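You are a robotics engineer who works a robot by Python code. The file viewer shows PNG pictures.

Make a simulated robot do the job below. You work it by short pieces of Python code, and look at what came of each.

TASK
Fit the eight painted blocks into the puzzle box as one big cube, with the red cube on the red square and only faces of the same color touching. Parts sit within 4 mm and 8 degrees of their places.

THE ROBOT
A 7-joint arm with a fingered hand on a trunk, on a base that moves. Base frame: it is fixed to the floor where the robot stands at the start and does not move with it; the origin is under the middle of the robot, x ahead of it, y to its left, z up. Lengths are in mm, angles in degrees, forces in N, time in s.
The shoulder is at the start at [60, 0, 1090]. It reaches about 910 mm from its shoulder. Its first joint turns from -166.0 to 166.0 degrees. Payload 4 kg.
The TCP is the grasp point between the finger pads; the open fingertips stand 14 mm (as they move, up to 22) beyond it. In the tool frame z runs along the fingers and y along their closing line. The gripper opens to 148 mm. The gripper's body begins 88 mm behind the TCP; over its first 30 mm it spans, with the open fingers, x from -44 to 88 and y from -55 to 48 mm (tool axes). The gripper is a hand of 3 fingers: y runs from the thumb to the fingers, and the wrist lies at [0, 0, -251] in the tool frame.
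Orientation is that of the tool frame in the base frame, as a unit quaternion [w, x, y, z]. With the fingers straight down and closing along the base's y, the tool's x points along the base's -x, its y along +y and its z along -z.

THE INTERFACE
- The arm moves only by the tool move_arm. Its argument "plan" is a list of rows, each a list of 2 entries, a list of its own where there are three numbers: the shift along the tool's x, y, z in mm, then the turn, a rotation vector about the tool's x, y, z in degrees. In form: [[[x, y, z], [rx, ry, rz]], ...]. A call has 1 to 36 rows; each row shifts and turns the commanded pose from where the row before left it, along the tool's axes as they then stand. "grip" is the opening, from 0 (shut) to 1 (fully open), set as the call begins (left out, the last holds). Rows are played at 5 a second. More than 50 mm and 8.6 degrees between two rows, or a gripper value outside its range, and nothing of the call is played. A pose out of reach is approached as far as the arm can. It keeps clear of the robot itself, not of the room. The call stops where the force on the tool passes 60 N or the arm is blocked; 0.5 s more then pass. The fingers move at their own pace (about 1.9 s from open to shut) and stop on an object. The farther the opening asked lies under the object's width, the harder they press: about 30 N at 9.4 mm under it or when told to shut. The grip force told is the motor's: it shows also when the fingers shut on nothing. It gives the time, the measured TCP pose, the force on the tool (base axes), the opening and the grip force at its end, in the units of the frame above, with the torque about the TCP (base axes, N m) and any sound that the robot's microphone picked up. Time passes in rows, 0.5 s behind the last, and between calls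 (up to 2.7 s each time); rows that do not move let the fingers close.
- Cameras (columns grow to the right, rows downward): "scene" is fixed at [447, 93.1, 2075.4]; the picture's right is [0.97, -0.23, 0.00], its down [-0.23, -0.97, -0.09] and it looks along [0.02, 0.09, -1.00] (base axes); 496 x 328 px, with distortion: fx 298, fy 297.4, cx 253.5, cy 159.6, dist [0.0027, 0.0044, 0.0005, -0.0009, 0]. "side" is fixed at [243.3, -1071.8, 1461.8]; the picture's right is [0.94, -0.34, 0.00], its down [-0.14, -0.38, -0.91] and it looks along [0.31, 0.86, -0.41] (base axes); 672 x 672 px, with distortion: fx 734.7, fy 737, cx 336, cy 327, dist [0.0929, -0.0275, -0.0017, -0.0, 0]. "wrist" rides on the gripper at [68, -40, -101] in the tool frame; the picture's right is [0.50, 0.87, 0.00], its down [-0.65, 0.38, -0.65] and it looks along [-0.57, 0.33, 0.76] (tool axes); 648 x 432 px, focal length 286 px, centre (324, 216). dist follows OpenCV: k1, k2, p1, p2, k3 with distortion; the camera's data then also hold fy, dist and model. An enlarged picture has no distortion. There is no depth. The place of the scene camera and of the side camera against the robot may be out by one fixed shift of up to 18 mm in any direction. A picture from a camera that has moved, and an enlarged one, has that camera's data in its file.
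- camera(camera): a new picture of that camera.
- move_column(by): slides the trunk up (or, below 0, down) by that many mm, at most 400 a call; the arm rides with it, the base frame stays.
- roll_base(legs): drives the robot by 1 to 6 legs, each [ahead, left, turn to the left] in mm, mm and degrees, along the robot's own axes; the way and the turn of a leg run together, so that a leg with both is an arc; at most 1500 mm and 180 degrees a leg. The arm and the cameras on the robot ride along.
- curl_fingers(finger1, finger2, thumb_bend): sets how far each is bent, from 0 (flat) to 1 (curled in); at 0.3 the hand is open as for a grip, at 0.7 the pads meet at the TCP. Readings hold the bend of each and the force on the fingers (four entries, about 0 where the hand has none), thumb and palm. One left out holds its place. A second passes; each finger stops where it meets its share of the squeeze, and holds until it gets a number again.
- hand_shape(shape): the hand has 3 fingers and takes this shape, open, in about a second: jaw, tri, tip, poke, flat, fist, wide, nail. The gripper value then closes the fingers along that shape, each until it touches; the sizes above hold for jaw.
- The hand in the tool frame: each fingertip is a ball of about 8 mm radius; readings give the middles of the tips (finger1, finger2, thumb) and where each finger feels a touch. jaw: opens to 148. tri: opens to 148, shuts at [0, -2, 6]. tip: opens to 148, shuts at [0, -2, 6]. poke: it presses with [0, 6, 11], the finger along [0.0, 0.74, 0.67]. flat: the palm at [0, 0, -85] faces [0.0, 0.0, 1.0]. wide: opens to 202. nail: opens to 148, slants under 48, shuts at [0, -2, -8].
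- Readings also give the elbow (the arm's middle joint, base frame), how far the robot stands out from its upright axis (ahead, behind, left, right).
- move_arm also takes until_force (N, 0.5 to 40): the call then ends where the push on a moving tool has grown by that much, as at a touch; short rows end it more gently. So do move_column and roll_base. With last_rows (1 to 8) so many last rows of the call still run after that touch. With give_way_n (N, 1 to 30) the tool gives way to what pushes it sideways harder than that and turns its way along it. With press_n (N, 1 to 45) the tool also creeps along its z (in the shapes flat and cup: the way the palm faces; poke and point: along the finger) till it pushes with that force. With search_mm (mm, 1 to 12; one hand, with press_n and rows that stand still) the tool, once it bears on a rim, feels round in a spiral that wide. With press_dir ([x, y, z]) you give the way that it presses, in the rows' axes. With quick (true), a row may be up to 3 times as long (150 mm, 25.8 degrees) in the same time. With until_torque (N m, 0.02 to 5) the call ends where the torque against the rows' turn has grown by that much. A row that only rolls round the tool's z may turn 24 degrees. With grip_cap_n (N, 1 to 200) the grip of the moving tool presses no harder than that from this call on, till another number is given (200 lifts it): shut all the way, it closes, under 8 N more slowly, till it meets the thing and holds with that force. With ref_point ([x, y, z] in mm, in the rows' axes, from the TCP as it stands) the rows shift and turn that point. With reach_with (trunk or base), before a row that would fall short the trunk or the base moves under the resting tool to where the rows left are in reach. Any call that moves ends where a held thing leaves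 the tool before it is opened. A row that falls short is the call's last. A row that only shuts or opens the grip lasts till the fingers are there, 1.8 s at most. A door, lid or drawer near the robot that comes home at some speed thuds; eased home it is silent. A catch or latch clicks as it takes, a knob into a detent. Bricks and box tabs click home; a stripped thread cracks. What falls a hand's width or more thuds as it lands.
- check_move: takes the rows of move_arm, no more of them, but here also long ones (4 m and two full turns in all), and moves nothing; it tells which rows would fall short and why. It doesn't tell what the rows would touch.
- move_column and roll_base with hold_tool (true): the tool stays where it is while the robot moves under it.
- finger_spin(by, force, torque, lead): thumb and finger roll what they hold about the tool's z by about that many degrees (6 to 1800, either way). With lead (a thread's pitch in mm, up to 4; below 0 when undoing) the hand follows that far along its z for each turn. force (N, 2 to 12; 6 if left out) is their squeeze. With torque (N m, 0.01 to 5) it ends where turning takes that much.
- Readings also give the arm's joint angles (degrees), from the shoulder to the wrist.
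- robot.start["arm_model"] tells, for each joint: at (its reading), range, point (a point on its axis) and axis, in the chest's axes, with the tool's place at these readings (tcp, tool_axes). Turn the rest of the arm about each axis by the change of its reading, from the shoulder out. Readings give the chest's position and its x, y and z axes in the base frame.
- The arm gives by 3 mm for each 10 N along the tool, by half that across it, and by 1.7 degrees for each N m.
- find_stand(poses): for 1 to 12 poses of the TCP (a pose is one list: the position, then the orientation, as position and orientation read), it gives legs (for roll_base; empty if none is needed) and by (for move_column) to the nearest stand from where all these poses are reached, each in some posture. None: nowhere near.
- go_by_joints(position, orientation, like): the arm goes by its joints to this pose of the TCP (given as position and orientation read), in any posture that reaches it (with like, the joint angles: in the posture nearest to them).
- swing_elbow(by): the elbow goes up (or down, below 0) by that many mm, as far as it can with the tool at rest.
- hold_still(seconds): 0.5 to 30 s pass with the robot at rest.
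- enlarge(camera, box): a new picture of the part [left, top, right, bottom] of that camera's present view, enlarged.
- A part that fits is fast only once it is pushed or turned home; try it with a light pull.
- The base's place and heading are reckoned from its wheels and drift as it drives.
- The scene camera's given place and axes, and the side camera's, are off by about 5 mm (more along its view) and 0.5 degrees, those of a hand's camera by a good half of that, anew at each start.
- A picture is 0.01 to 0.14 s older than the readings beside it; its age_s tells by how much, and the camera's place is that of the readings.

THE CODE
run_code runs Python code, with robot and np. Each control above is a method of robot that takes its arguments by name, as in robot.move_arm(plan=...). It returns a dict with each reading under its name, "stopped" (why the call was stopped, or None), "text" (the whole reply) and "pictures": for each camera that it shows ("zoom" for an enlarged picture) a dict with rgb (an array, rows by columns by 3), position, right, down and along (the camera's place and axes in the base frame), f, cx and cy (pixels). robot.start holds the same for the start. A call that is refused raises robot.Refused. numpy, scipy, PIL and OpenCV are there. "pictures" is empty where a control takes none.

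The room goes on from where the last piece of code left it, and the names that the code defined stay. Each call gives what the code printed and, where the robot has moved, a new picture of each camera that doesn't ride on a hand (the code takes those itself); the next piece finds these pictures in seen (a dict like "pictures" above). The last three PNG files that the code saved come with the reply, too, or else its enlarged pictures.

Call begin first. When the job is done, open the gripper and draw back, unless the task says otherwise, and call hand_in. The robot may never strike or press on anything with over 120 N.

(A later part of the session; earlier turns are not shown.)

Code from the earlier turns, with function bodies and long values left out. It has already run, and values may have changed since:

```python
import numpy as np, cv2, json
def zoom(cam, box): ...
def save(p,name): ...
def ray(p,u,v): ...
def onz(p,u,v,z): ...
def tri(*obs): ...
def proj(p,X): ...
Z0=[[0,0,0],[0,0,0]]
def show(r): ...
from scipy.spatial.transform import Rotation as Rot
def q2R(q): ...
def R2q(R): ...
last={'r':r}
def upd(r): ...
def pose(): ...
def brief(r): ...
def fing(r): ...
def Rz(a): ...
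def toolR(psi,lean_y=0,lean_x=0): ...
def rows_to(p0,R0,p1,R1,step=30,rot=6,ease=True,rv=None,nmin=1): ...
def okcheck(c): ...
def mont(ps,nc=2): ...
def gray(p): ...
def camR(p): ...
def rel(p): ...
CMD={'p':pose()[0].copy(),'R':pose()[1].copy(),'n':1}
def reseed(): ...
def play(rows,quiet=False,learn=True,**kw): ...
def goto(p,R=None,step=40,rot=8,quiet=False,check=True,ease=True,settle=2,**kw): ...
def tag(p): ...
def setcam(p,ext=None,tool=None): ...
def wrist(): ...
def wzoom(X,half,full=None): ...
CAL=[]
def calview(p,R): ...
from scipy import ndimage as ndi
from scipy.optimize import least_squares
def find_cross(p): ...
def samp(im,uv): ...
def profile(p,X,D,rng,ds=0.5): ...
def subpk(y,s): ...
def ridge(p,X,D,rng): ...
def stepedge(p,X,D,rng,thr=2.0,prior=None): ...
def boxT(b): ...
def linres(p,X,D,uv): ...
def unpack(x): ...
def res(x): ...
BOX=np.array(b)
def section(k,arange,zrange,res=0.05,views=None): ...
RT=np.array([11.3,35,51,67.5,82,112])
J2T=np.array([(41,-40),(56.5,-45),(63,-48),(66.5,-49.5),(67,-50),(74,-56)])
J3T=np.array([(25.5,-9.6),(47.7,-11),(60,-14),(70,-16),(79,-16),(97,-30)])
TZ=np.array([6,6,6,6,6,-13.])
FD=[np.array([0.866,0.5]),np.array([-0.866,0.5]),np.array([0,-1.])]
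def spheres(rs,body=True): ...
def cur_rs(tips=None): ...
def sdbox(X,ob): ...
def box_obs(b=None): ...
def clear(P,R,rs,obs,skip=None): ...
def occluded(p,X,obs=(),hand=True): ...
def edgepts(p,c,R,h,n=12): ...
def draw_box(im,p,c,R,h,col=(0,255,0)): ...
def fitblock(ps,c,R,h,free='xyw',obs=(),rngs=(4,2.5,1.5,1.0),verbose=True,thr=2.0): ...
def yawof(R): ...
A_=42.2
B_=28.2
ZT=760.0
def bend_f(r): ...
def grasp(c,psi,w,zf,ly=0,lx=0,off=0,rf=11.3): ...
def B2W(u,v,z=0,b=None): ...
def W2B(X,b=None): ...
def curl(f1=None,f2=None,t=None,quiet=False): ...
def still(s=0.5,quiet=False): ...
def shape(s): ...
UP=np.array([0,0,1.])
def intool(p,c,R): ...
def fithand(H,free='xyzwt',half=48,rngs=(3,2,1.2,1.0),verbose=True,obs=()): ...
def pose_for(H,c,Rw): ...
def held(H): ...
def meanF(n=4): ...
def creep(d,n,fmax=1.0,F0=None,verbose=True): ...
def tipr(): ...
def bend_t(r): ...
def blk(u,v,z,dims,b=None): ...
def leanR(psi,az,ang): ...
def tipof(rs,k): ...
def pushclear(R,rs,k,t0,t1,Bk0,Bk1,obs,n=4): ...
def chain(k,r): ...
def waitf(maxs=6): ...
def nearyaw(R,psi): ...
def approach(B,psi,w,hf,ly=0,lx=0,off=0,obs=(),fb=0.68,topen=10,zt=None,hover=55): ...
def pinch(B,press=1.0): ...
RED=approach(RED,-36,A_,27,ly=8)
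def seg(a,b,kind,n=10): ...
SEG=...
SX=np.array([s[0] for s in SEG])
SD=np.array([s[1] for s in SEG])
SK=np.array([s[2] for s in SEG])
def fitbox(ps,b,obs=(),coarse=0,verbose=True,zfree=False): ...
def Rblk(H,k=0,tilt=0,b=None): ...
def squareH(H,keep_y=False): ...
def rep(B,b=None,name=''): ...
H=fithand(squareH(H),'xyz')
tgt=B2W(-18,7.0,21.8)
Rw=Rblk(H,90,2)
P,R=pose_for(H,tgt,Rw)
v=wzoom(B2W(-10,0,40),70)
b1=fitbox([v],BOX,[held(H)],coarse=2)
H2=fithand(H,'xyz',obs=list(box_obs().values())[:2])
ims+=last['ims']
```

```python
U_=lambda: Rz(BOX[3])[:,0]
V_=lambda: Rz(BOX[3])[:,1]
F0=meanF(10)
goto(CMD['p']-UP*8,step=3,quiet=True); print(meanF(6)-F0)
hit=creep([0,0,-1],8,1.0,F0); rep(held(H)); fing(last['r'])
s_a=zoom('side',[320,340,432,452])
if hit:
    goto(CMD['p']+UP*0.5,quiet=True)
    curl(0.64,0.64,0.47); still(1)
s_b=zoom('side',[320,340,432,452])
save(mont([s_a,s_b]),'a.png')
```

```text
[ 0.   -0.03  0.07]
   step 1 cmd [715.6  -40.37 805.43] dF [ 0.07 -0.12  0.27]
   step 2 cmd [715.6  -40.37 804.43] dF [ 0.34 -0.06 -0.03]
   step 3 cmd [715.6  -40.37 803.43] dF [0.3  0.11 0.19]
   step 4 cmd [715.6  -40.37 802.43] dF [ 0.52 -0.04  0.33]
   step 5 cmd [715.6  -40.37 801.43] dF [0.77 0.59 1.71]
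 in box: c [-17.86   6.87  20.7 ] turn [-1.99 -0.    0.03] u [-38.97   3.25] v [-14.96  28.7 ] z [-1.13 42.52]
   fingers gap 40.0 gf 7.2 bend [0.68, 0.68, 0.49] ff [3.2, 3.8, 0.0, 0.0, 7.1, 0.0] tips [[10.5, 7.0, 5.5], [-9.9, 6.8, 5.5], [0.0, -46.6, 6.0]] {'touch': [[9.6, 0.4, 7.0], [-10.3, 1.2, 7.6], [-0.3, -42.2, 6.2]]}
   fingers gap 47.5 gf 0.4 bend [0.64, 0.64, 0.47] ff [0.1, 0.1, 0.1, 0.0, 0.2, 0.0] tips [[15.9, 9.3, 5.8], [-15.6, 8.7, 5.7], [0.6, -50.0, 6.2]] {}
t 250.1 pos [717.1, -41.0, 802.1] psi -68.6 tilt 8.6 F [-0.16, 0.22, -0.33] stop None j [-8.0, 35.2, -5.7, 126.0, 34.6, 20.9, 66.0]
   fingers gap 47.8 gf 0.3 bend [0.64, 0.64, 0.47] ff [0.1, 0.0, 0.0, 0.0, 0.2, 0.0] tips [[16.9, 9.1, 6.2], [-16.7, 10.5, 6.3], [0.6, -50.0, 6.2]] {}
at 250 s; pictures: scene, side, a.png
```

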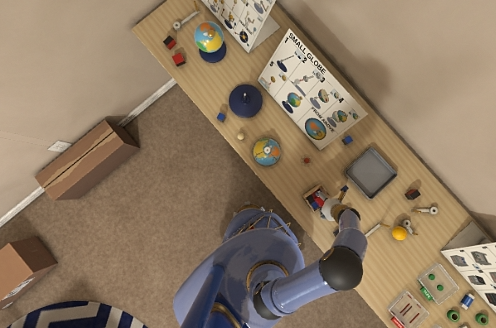

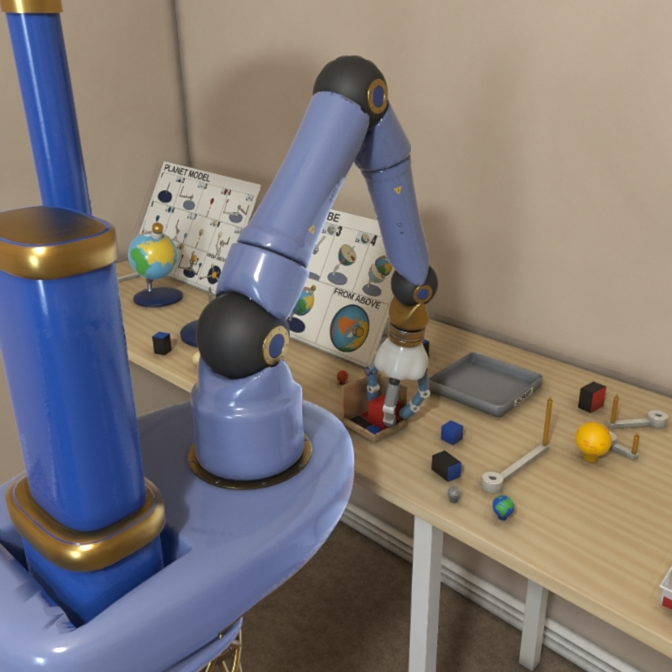

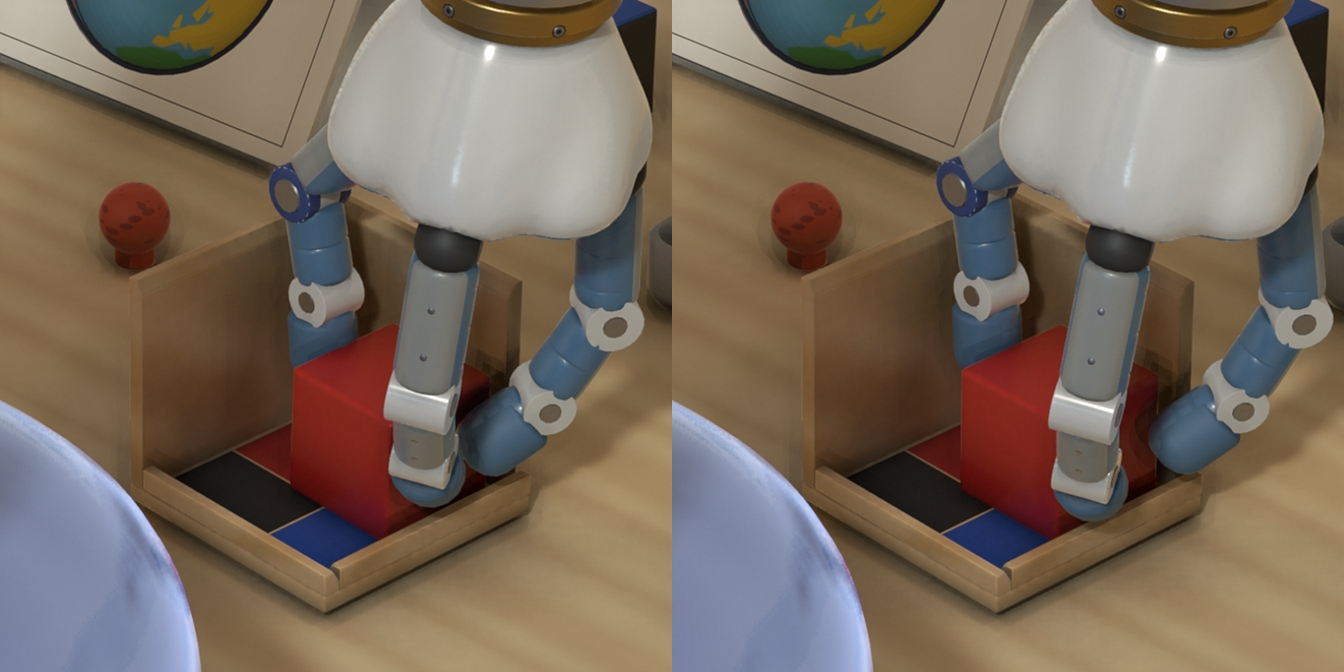

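```python
p0=CMD['p'].copy()
for d in (UP*0,UP*14-V_()*0.7+U_()*0.5,UP*30+U_()*4+V_()*1,UP*60+U_()*8+V_()*4): print(clear(p0+d,CMD['R'],cur_rs(),box_obs()))
goto(p0+UP*14-V_()*0.7+U_()*0.5,step=4,quiet=True); print(last['r']['mean force'],last['r']['finger forces'])
goto(p0+UP*30+U_()*4+V_()*1,step=6,quiet=True); goto(p0+UP*90+U_()*10+V_()*6,step=20,quiet=True)
shape('jaw')
def walls(): return list(box_obs().values())[:4]
def look(psi=100,u=20,v=20,z=125,ly=0,lx=0,half=62,zc=30):
    goto(B2W(u,v,z),toolR(psi,ly,lx),quiet=True); return wzoom(B2W(-7,-7,zc),half)
V=[look(-10,10,10),look(60,15,15),look(110,15,15)]
BOX=fitbox(V,BOX,[blk(-18,6,21,[42]*3)],coarse=2); ims=last['ims']
RED=fitblock(V,*blk(-18,6,A_/2,[A_]*3),'xyw',obs=walls()); rep(RED)
save(mont(ims+last['ims'],3),'a.png')
```

```text
{'wallR': (1.6, 3), 'wallL': (4.9, 21), 'rimU': (25.6, 13), 'rimV': (9.4, 13), 'floor': (16.3, 13), 'table': (24.5, -1)}
{'wallR': (1.4, 3), 'wallL': (4.2, 21), 'rimU': (34.5, 13), 'rimV': (23.3, 13), 'floor': (30.3, 13), 'table': (38.5, -1)}
{'wallR': (4.9, 3), 'wallL': (10.3, 22), 'rimU': (45.8, 13), 'rimV': (39.4, 13), 'floor': (46.4, 13), 'table': (54.5, -1)}
{'wallR': (16.4, 3), 'wallL': (25.9, 23), 'rimU': (72.5, 13), 'rimV': (69.5, 13), 'floor': (76.5, 13), 'table': (84.5, -1)}
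[0.01, -0.15, -0.04] [0.1, 0.1, 0.0, 0.0, 0.0, 0.0]
box [688.6  -19.61 768.25 200.91] n 370 inl 0.81 med 0.22
fit c [706.7  -19.61 789.35] yaw -158.3 tilt 0.0 dims [42.2 42.2 42.2] n 317 inl 0.61 med 0.22
 in box: c [-16.9    6.46  21.1 ] turn [0.   0.   0.82] u [-38.3   4.5] v [-14.94  27.87] z [ 0.  42.2]
at 265 s; pictures: scene, side, a.png
```

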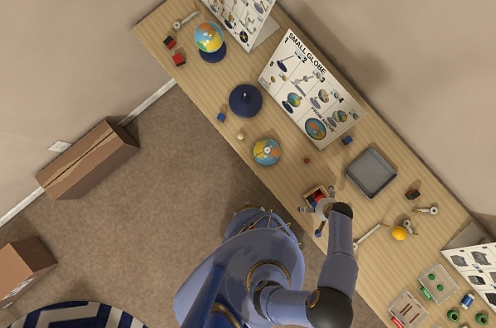

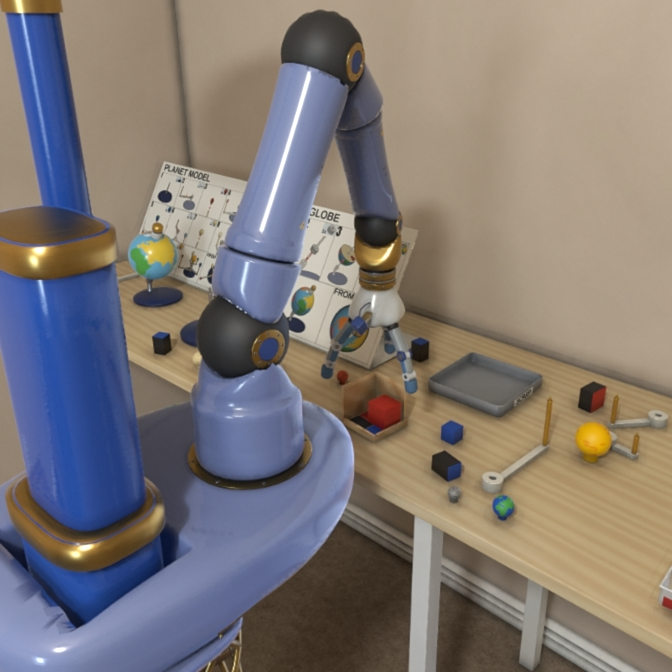

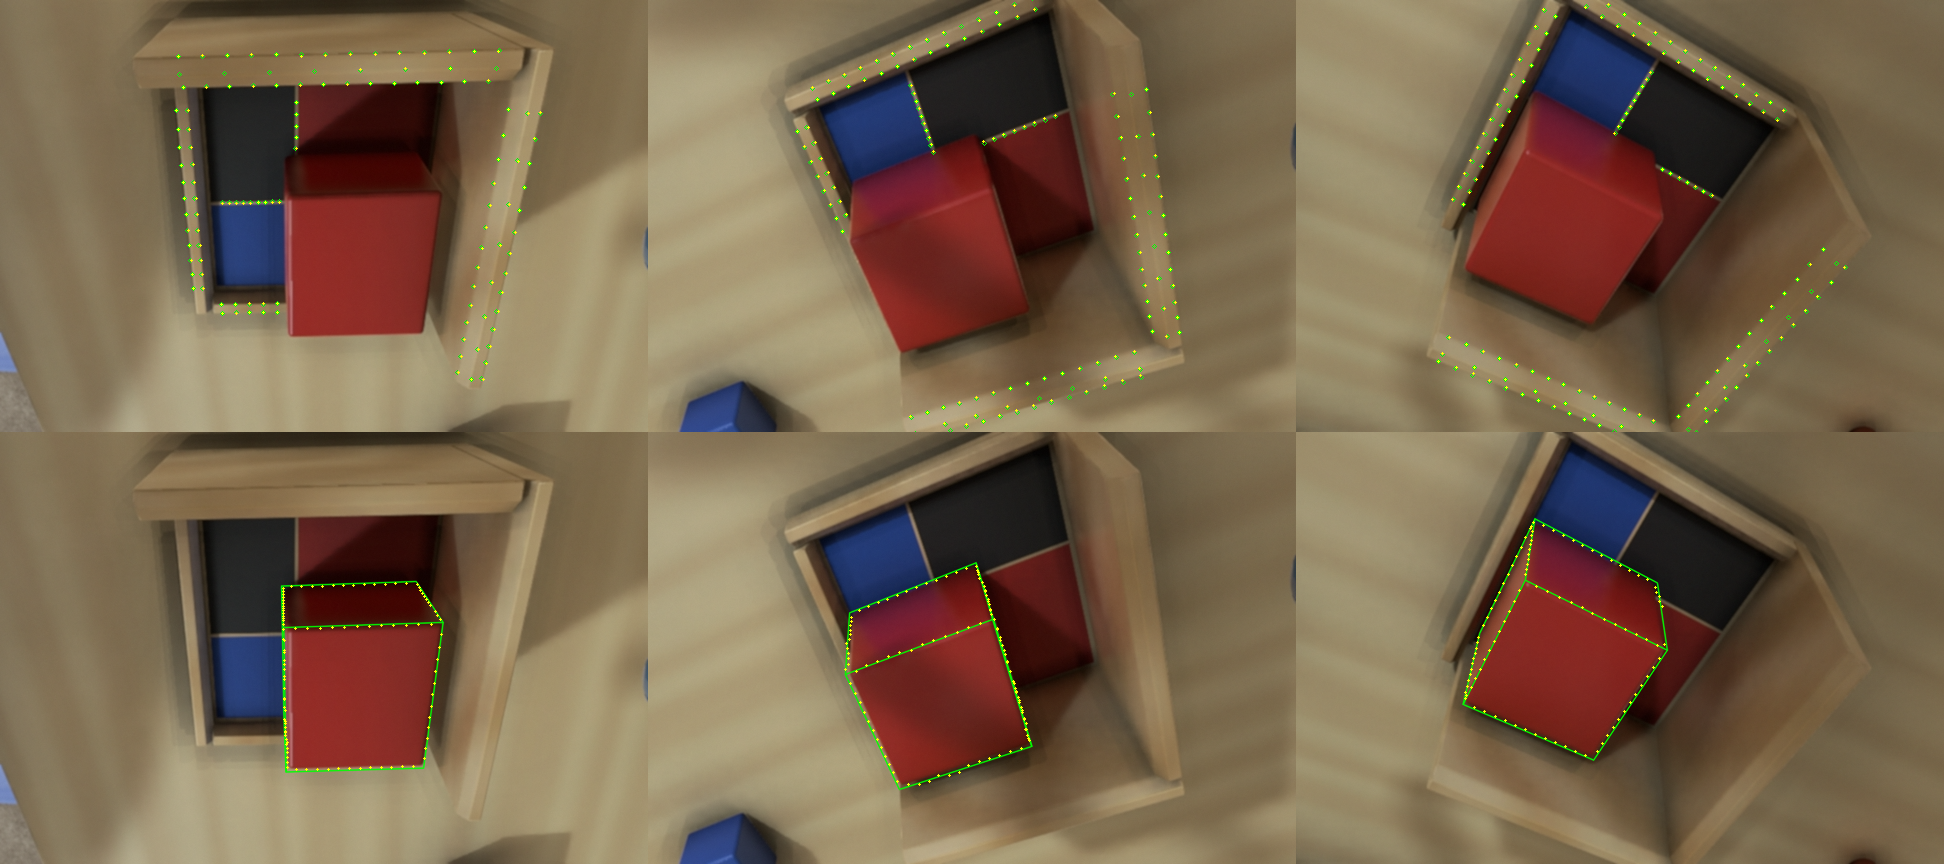

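```python
def cub(x,y,dims,yaw=0): return (np.array([x,y,ZT+dims[2]/2]),Rz(yaw),np.array(dims,float)/2)
THINGS={'blue':cub(801,-101,[28.2]*3,25),'barLy':cub(750,-186,[42,28,28],-72),'mars':cub(695,156,[24,24,32]),'moon':cub(733,-252,[20,20,28]),'tray':cub(960,43,[170,170,22],32)}
PUSH={}
def pushpose(k,az,lean,leanaz,rs):
    psi=BOX[3]+az+{0:-60,1:60,2:180}[k]; R=leanR(psi,BOX[3]+leanaz,lean)
    PUSH.update(R=R,k=k,rs=rs,tip=tipof(rs,k)); return R
def tip2P(u,v,z): return B2W(u,v,z)-PUSH['R']@PUSH['tip']
def tipnow(): return W2B(CMD['p']+CMD['R']@PUSH['tip'])
def allobs(extra={}): return {**box_obs(),**THINGS,**extra}
def minclear(P,R,rs,obs,skip=None):
    c=clear(P,R,rs,obs,skip); return sorted([(d,n,i) for n,(d,i) in c.items()])[:4]
rs=[82,11.3,82]; R=pushpose(1,90,15,66,rs)
for u,v,z in [(-13,42,100),(-13,42,60),(-13,42,23),(-13,35.6,23),(-18.3,7,23)]:
    print(u,v,z,minclear(tip2P(u,v,z),R,rs,allobs()))
goto(tip2P(-13,42,120),R)
curl(0.3,0.68,0.3,True); waitf(); fing(last['r'])
goto(tip2P(-13,42,60),R,step=20,quiet=True); goto(tip2P(-13,42,23),R,step=10)
def track(B,half=55,obs=None,rngs=(3,2,1.2,1)):
    v=wzoom(B[0],half); B=fitblock([v],*B,'xyw',obs=walls()+list(obs or []),rngs=rngs,verbose=False); rep(B); return B
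RED=track(RED); ims=last['ims']
for u,v in [(-13,35),(-14.3,28.5),(-15.6,21.5)]:
    a=tipnow(); goto(tip2P(u,v,23),R,step=2.5,quiet=True); d=B2W(*tipnow())-B2W(*a); print('tip',tipnow(),last['r']['mean force'],last['r']['finger forces'])
    RED=track((RED[0]+(d*[1,1,0] if v<34 else 0),RED[1],RED[2]))
ims+=last['ims']
save(mont(ims+[zoom('side',[320,340,432,452])]),'a.png')
```

```text
-13 42 100 [(34.4, 'wallR', 13), (46.3, 'wallL', 23), (83.2, 'rimV', 13), (90.2, 'floor', 13)]
-13 42 60 [(22.8, 'wallR', 13), (34.2, 'wallL', 23), (43.4, 'rimV', 13), (50.4, 'floor', 13)]
-13 42 23 [(7.3, 'rimV', 13), (13.9, 'floor', 13), (14.2, 'wallR', 1), (20.9, 'rimU', 23)]
-13 35.6 23 [(6.0, 'rimV', 13), (13.0, 'floor', 13), (14.2, 'wallR', 1), (20.9, 'rimU', 23)]
-18.3 7 23 [(13.0, 'floor', 13), (13.3, 'wallL', 21), (15.0, 'wallR', 13), (15.8, 'rimV', 12)]
t 270.0 pos [711.9, -46.5, 895.0] psi -8.9 tilt 14.8 F [-0.23, 0.18, 0.17] stop None j [4.5, 17.2, 4.2, 132.7, 28.0, 25.6, 10.5]
   dev [ 0.3  -0.95 -1.72] [-0.2   0.13 -0.06]
   fingers gap 129.8 gf 0.0 bend [0.3, 0.68, 0.31] ff [0.0, 0.1, 0.0, 0.0, 0.1, 0.0] tips [[71.0, 40.9, 6.5], [-10.5, 6.2, 5.9], [0.6, -86.3, 4.8]] {}
t 278.0 pos [711.6, -41.9, 800.0] psi -8.9 tilt 14.8 F [-0.29, -0.09, -0.39] stop None j [13.8, 34.9, 14.9, 132.6, 35.9, 8.0, -1.5]
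   dev [-0.    3.65  0.28] [-0.2   0.13 -0.06]
 in box: c [-18.21   5.86  21.1 ] turn [0.   0.   0.31] u [-39.42   3.01] v [-15.35  27.07] z [ 0.  42.2]
tip [-12.93  35.1   23.  ] [-0.16, 0.03, 0.04] [0.0, 0.1, 0.1, 0.0, 0.0, 0.1]
 in box: c [-17.29   5.99  21.1 ] turn [0.  0.  0.1] u [-38.43   3.85] v [-15.15  27.13] z [ 0.  42.2]
tip [-14.27  28.61  23.04] [0.38, 0.09, -0.41] [0.0, 0.2, 0.1, 0.0, 0.0, 0.1]
 in box: c [-18.5    1.09  21.1 ] turn [ 0.    0.   -1.39] u [-40.11   3.1 ] v [-20.52  22.7 ] z [ 0.  42.2]
tip [-15.56  21.54  23.03] [0.27, -0.07, 0.0] [0.1, 0.2, 0.0, 0.1, 0.0, 0.1]
 in box: c [-19.67  -6.29  21.1 ] turn [ 0.    0.   -2.79] u [-41.77   2.43] v [-28.4   15.81] z [ 0.  42.2]
at 283 s; pictures: scene, side, a.png
```

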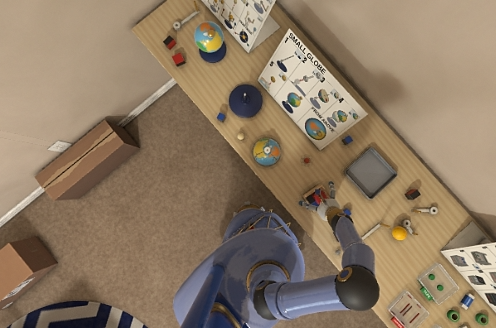

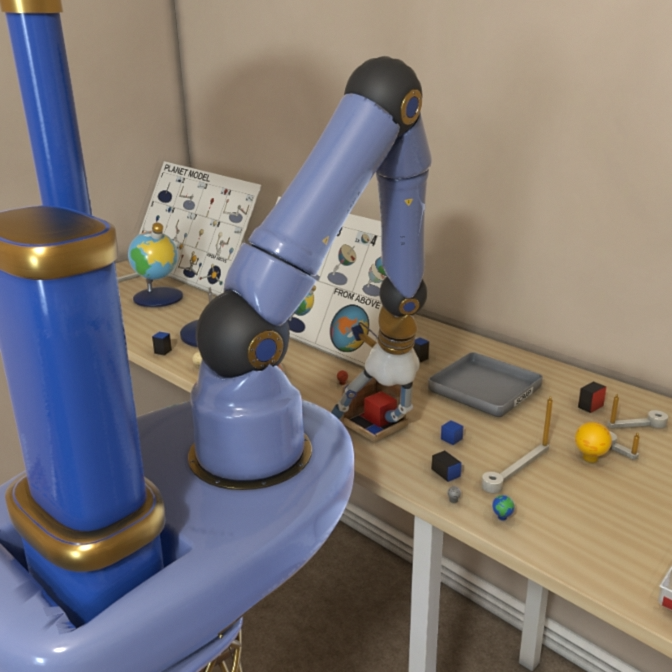

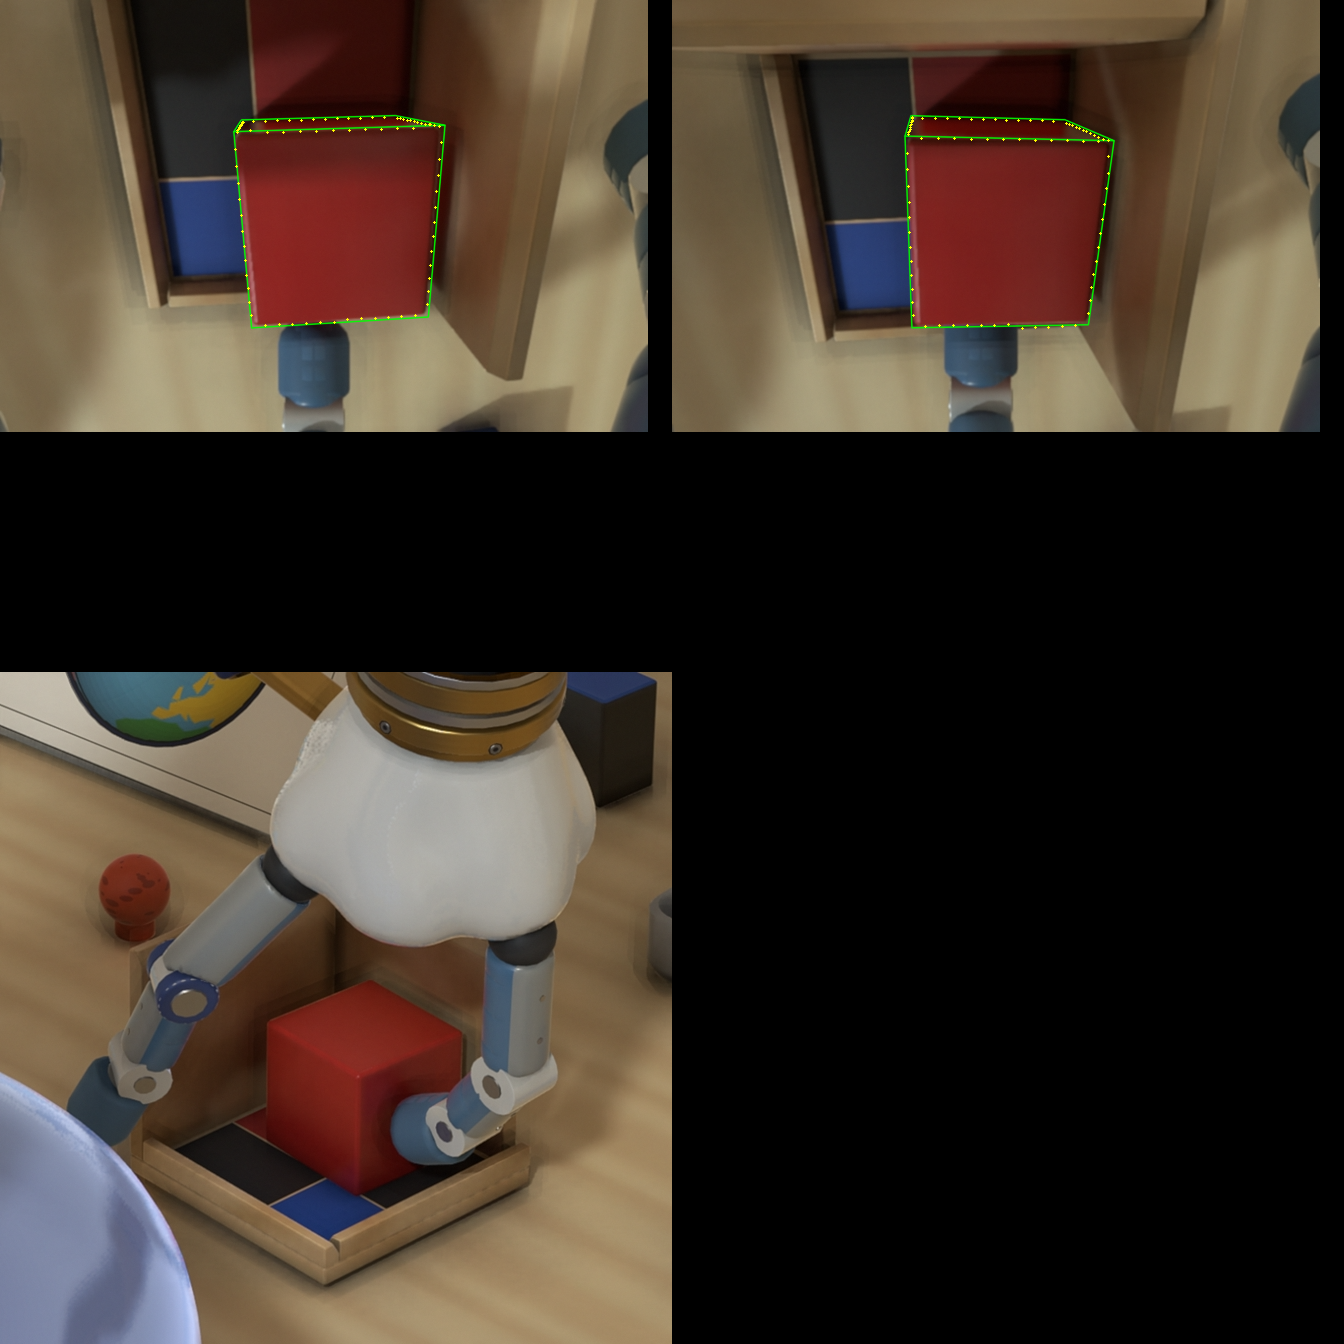

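```python
def pushto(B,u,v,z,obs=None,step=2.5):
    a=tipnow(); goto(tip2P(u,v,z),PUSH['R'],step=step,quiet=True,settle=5,learn=False); d=B2W(*tipnow())-B2W(*a); r=last['r']
    print('tip',tipnow(),'F(u,v,z)',np.array(r['mean force'])@Rz(BOX[3]),r['finger forces'],r['joint angles'][4:])
    return track((B[0]+d*[1,1,0],B[1],B[2]),obs=obs)
for u,v in [(-17.2,15),(-18.6,9),(-19,7),(-19.2,5.8)]:
    RED=pushto(RED,u,v,23)
ims=last['ims']
save(mont(ims+[zoom('side',[320,340,432,452])]),'a.png')
```

```text
tip [-17.2  15.   23. ] F(u,v,z) [0.06 0.22 0.15] [0.1, 0.2, 0.0, 0.0, 0.0, 0.0] [36.9, 8.2, 1.7]
 in box: c [-20.59 -12.    21.1 ] turn [ 0.   0.  -2.4] u [-42.55   1.38] v [-33.96   9.97] z [ 0.  42.2]
tip [-18.6   9.   23. ] F(u,v,z) [-0.27  0.23  0.  ] [0.0, 0.1, 0.1, 0.1, 0.0, 0.0] [37.1, 8.1, 2.5]
 in box: c [-21.53 -17.84  21.1 ] turn [ 0.    0.   -2.31] u [-43.46   0.4 ] v [-39.77   4.09] z [ 0.  42.2]
tip [-19.   7.  23.] F(u,v,z) [0.   0.18 0.07] [0.1, 0.1, 0.1, 0.0, 0.1, 0.0] [37.2, 8.4, 3.0]
 in box: c [-21.71 -20.97  21.1 ] turn [ 0.  0. -2.] u [-43.54   0.11] v [-42.79   0.85] z [ 0.  42.2]
tip [-19.2   5.8  23. ] F(u,v,z) [-0.34  0.35 -0.15] [0.1, 0.3, 0.0, 0.1, 0.0, 0.0] [37.2, 8.3, 3.2]
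 in box: c [-21.57 -21.83  21.1 ] turn [ 0.    0.   -1.88] u [-43.35   0.21] v [-43.61  -0.05] z [ 0.  42.2]
at 289 s; pictures: scene, side, a.png
```

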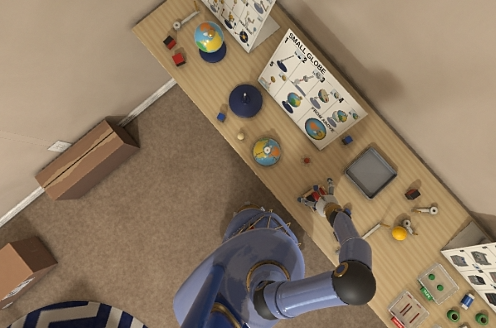

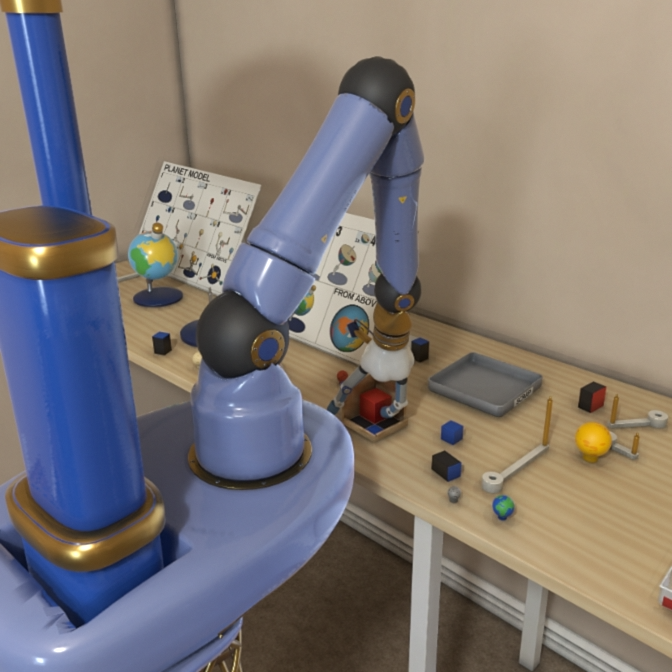

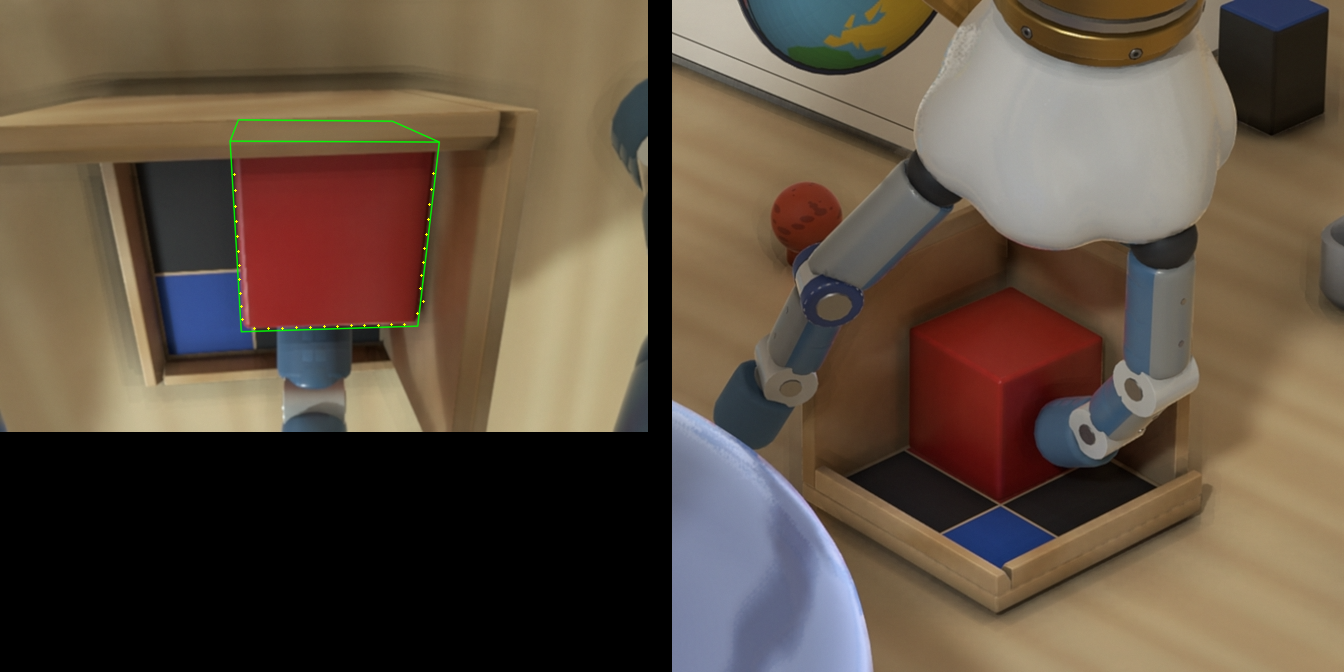

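```python
for u,v in [(-19.3,4.8),(-19.3,3.8)]:
    RED=pushto(RED,u,v,23)
    if last['r']['finger forces'][1]>1.5: break
goto(tip2P(-17,14,26),PUSH['R'],step=4,quiet=True); goto(tip2P(-13,22,60),PUSH['R'],step=12,quiet=True); goto(tip2P(-10,25,120),PUSH['R'],step=25,quiet=True)
shape('jaw')
V=[look(60,15,15),look(110,15,15)]
BOX=fitbox(V,BOX,[blk(-22,-22,21,[42]*3)],coarse=2); ims=last['ims']
RED=fitblock(V,*blk(-22,-22,A_/2,[A_]*3),'xyw',obs=walls()); rep(RED)
save(mont(ims+last['ims'],2),'a.png')
```

```text
tip [-19.3   4.8  23. ] F(u,v,z) [-0.03  0.73  0.04] [0.0, 0.1, 0.0, 0.1, 0.0, 0.1] [37.3, 8.4, 3.3]
 in box: c [-20.93 -24.82  21.1 ] turn [ 0.    0.   -0.45] u [-42.2    0.33] v [-46.09  -3.55] z [ 0.  42.2]
tip [-19.3   3.8  23. ] F(u,v,z) [ 0.29 -0.07 -0.16] [0.1, 0.1, 0.1, 0.1, 0.1, 0.0] [37.3, 8.4, 3.5]
 in box: c [-21.11 -24.35  21.1 ] turn [ 0.    0.   -0.47] u [-42.38   0.17] v [-45.62  -3.08] z [ 0.  42.2]
box [686.95 -18.42 768.25 200.31] n 301 inl 0.96 med 0.15
fit c [699.21   9.48 789.35] yaw -158.4 tilt 0.0 dims [42.2 42.2 42.2] n 190 inl 0.76 med 0.21
 in box: c [-21.18 -21.91  21.1 ] turn [0.  0.  1.3] u [-42.75   0.4 ] v [-43.48  -0.33] z [ 0.  42.2]
at 303 s; pictures: scene, side, a.png
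```

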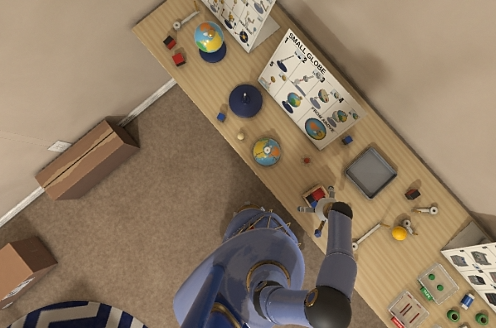

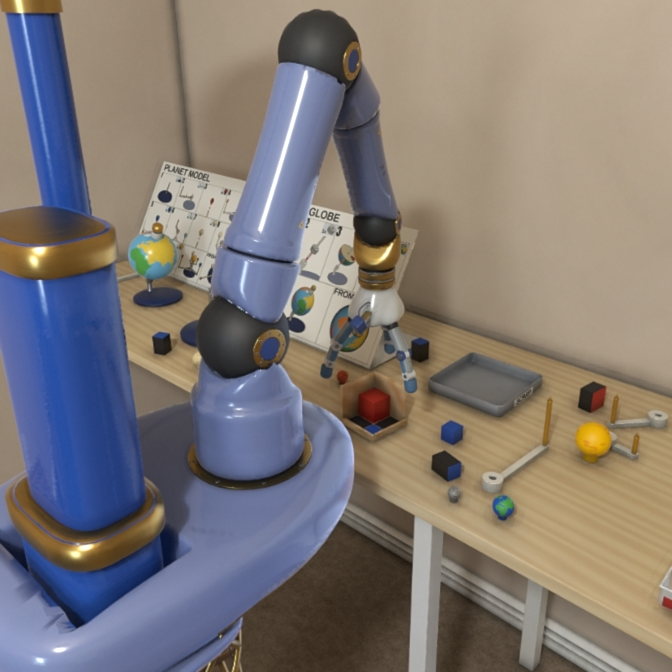

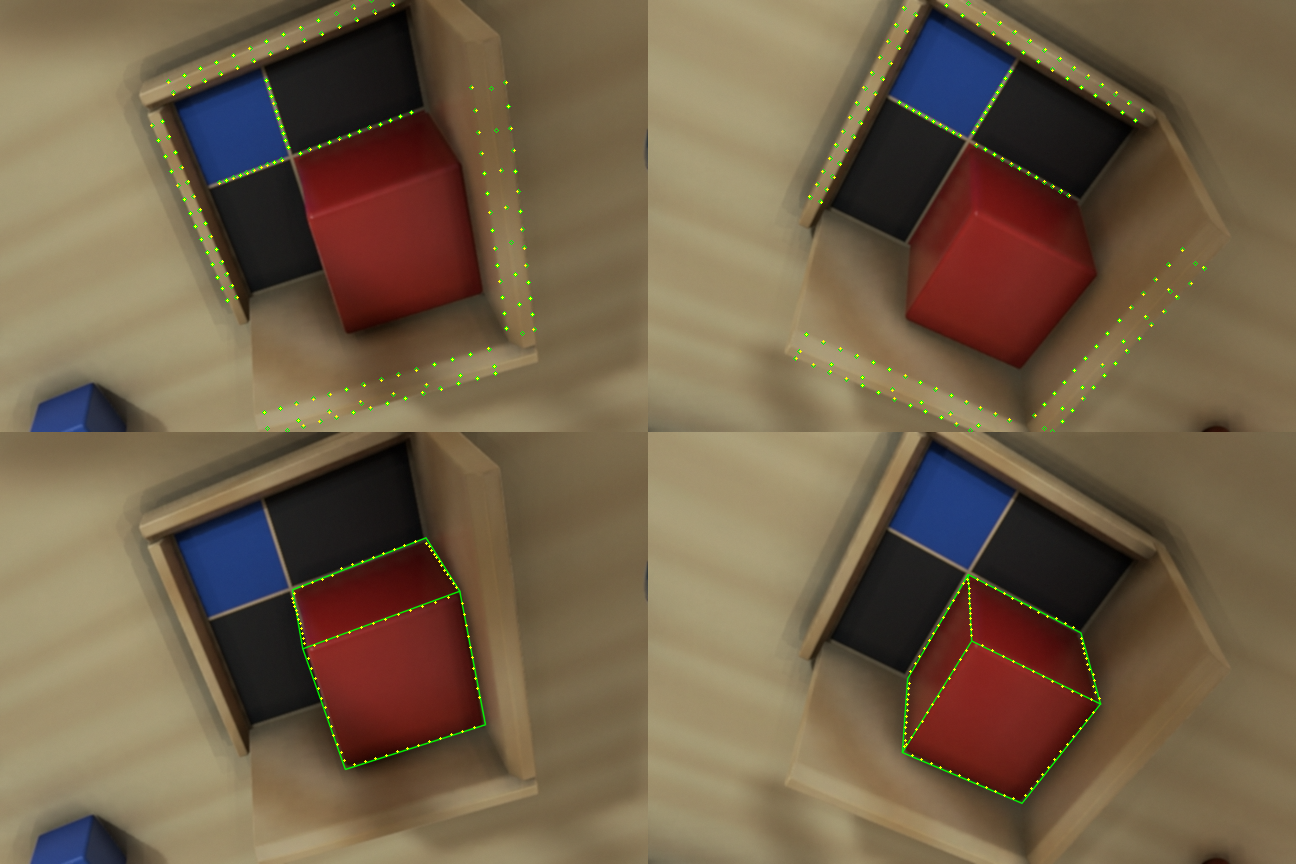

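```python
PLACED={'red':(np.array([-21.2,-21.9,A_/2]),1.0,[A_]*3)}
def placed_obs(b=None): 
    bb=BOX if b is None else b
    return {n:(B2W(*c,b=bb),Rz(bb[3]+w),np.array(d,float)/2) for n,(c,w,d) in PLACED.items()}
NN=np.array([0.892,0.452]);TT=np.array([-0.452,0.892])
def drive_to(d,s,head=26.9):
    x,y,h=last['r']['robot x, y, heading']; t=NN*d+TT*s-[x,y]; loc=Rz(h)[:2,:2].T@t
    legs=[[float(loc[0]),float(loc[1]),0]]
    if abs(head-h)>1.5: legs.append([0,0,float(head-h)])
    r=upd(robot.roll_base(legs=legs)); print('drove',r['stopped'],r['robot x, y, heading'],'d,s',np.array(r['robot x, y, heading'][:2])@NN,np.array(r['robot x, y, heading'][:2])@TT)
    still(1,True); reseed()
    for k in range(4): play([[[0,0,-2 if k%2==0 else 2],[0,0,0]],Z0],quiet=True)
    return r
goto([790,-120,1000],toolR(40),quiet=True); goto([820,-120,1000],toolR(-50),quiet=True)
drive_to(215,-570)
slabR=cub(1105,-90,[A_,B_,A_],10)
goto([1060,-110,940],toolR(-80,0,-12))
f=wrist(); v=wzoom(slabR[0],70,f)
save(mont([f,v,zoom('scene',[370,160,460,220])]),'a.png')
```

```text
drove None [446.1, -407.7, 26.3] d,s 213.6408 -565.3056
t 318.1 pos [1061.1, -110.5, 940.7] psi -80.3 tilt 12.0 F [0.24, -0.04, -0.12] stop None j [-10.3, 47.0, -16.6, 70.3, 11.1, 52.7, 100.8]
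   dev [ 1.1 -0.5  0.7] [ 0.13  0.03 -0.3 ]
at 318 s; pictures: scene, side, a.png
```

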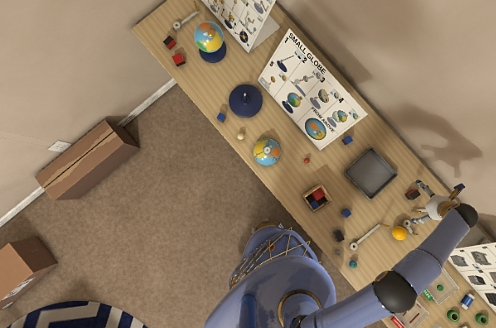

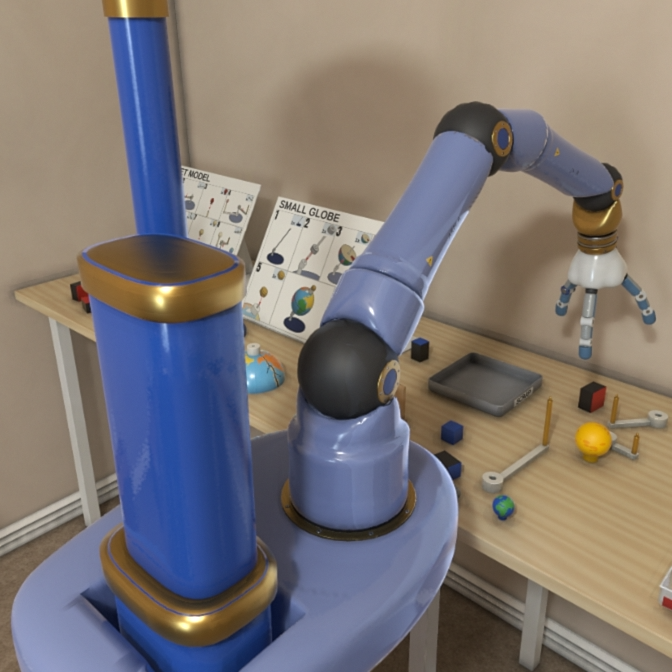

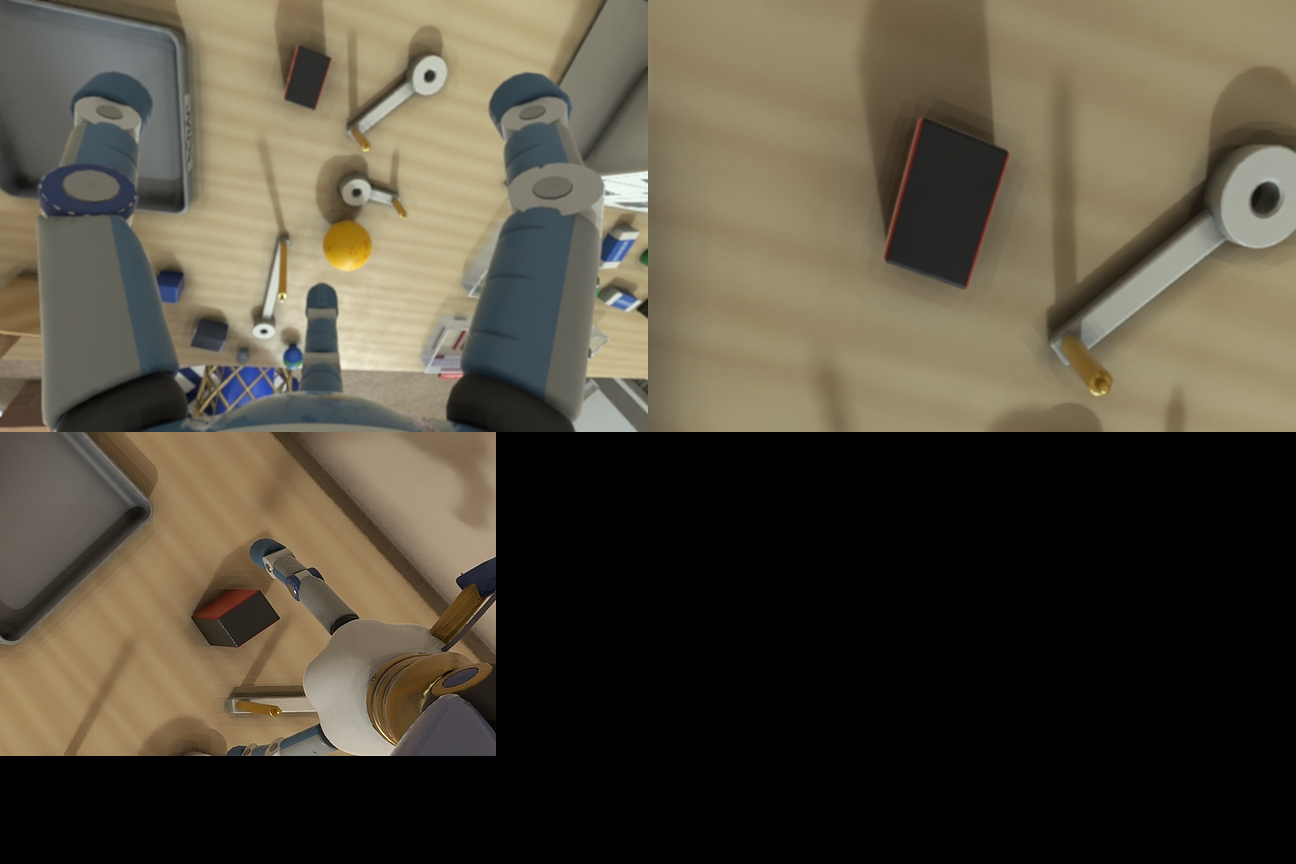

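```python
def from_top(p,uvs,dims):
    X=np.array([onz(p,*a,ZT+dims[2]) for a in uvs]); c=X.mean(0); d=(X[1]-X[0])+(X[2]-X[3]); e=(X[3]-X[0])+(X[2]-X[1])
    print('sides',np.linalg.norm(d)/2,np.linalg.norm(e)/2)
    return cub(c[0],c[1],dims,np.degrees(np.arctan2(d[1],d[0])))
slabR=from_top(v,[(237,261),(272,117),(360,153),(318,289)],[A_,B_,A_]); print(slabR[0],yawof(slabR[1]))
v1=v
goto([1075,-100,890],toolR(-50,0,-15),quiet=True); v2=wzoom(slabR[0]+[0,-20,0],70)
goto([1080,-80,890],toolR(-110,0,-15),quiet=True); v3=wzoom(slabR[0]+[0,-20,0],70)
slabR=fitblock([v1,v2,v3],*slabR,'xyw',rngs=(5,3,2,1)); ims=last['ims']
fitblock([v1,v2,v3],*slabR,'xyzwd'); fitblock([v1,v2,v3],*slabR,'xyzw')
print(onz(v1,453,384,ZT+60),onz(v1,422,340,ZT+8))
save(mont(ims),'a.png')
```

```text
sides 40.60868071665227 27.01190412588053
[1091.5   -87.41  781.1 ] 20.597946937890594
fit c [1091.44  -87.41  781.1 ] yaw 20.4 tilt 0.0 dims [42.2 28.2 42.2] n 245 inl 0.84 med 0.10
fit c [1091.54  -87.44  781.06] yaw 20.4 tilt 0.0 dims [41.89 28.09 41.58] n 250 inl 0.82 med 0.13
fit c [1091.44  -87.59  780.02] yaw 20.3 tilt 0.0 dims [42.2 28.2 42.2] n 250 inl 0.80 med 0.10
[1082.75 -156.86  820.  ] [1083.9  -155.85  768.  ]
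at 323 s; pictures: scene, side, a.png
```

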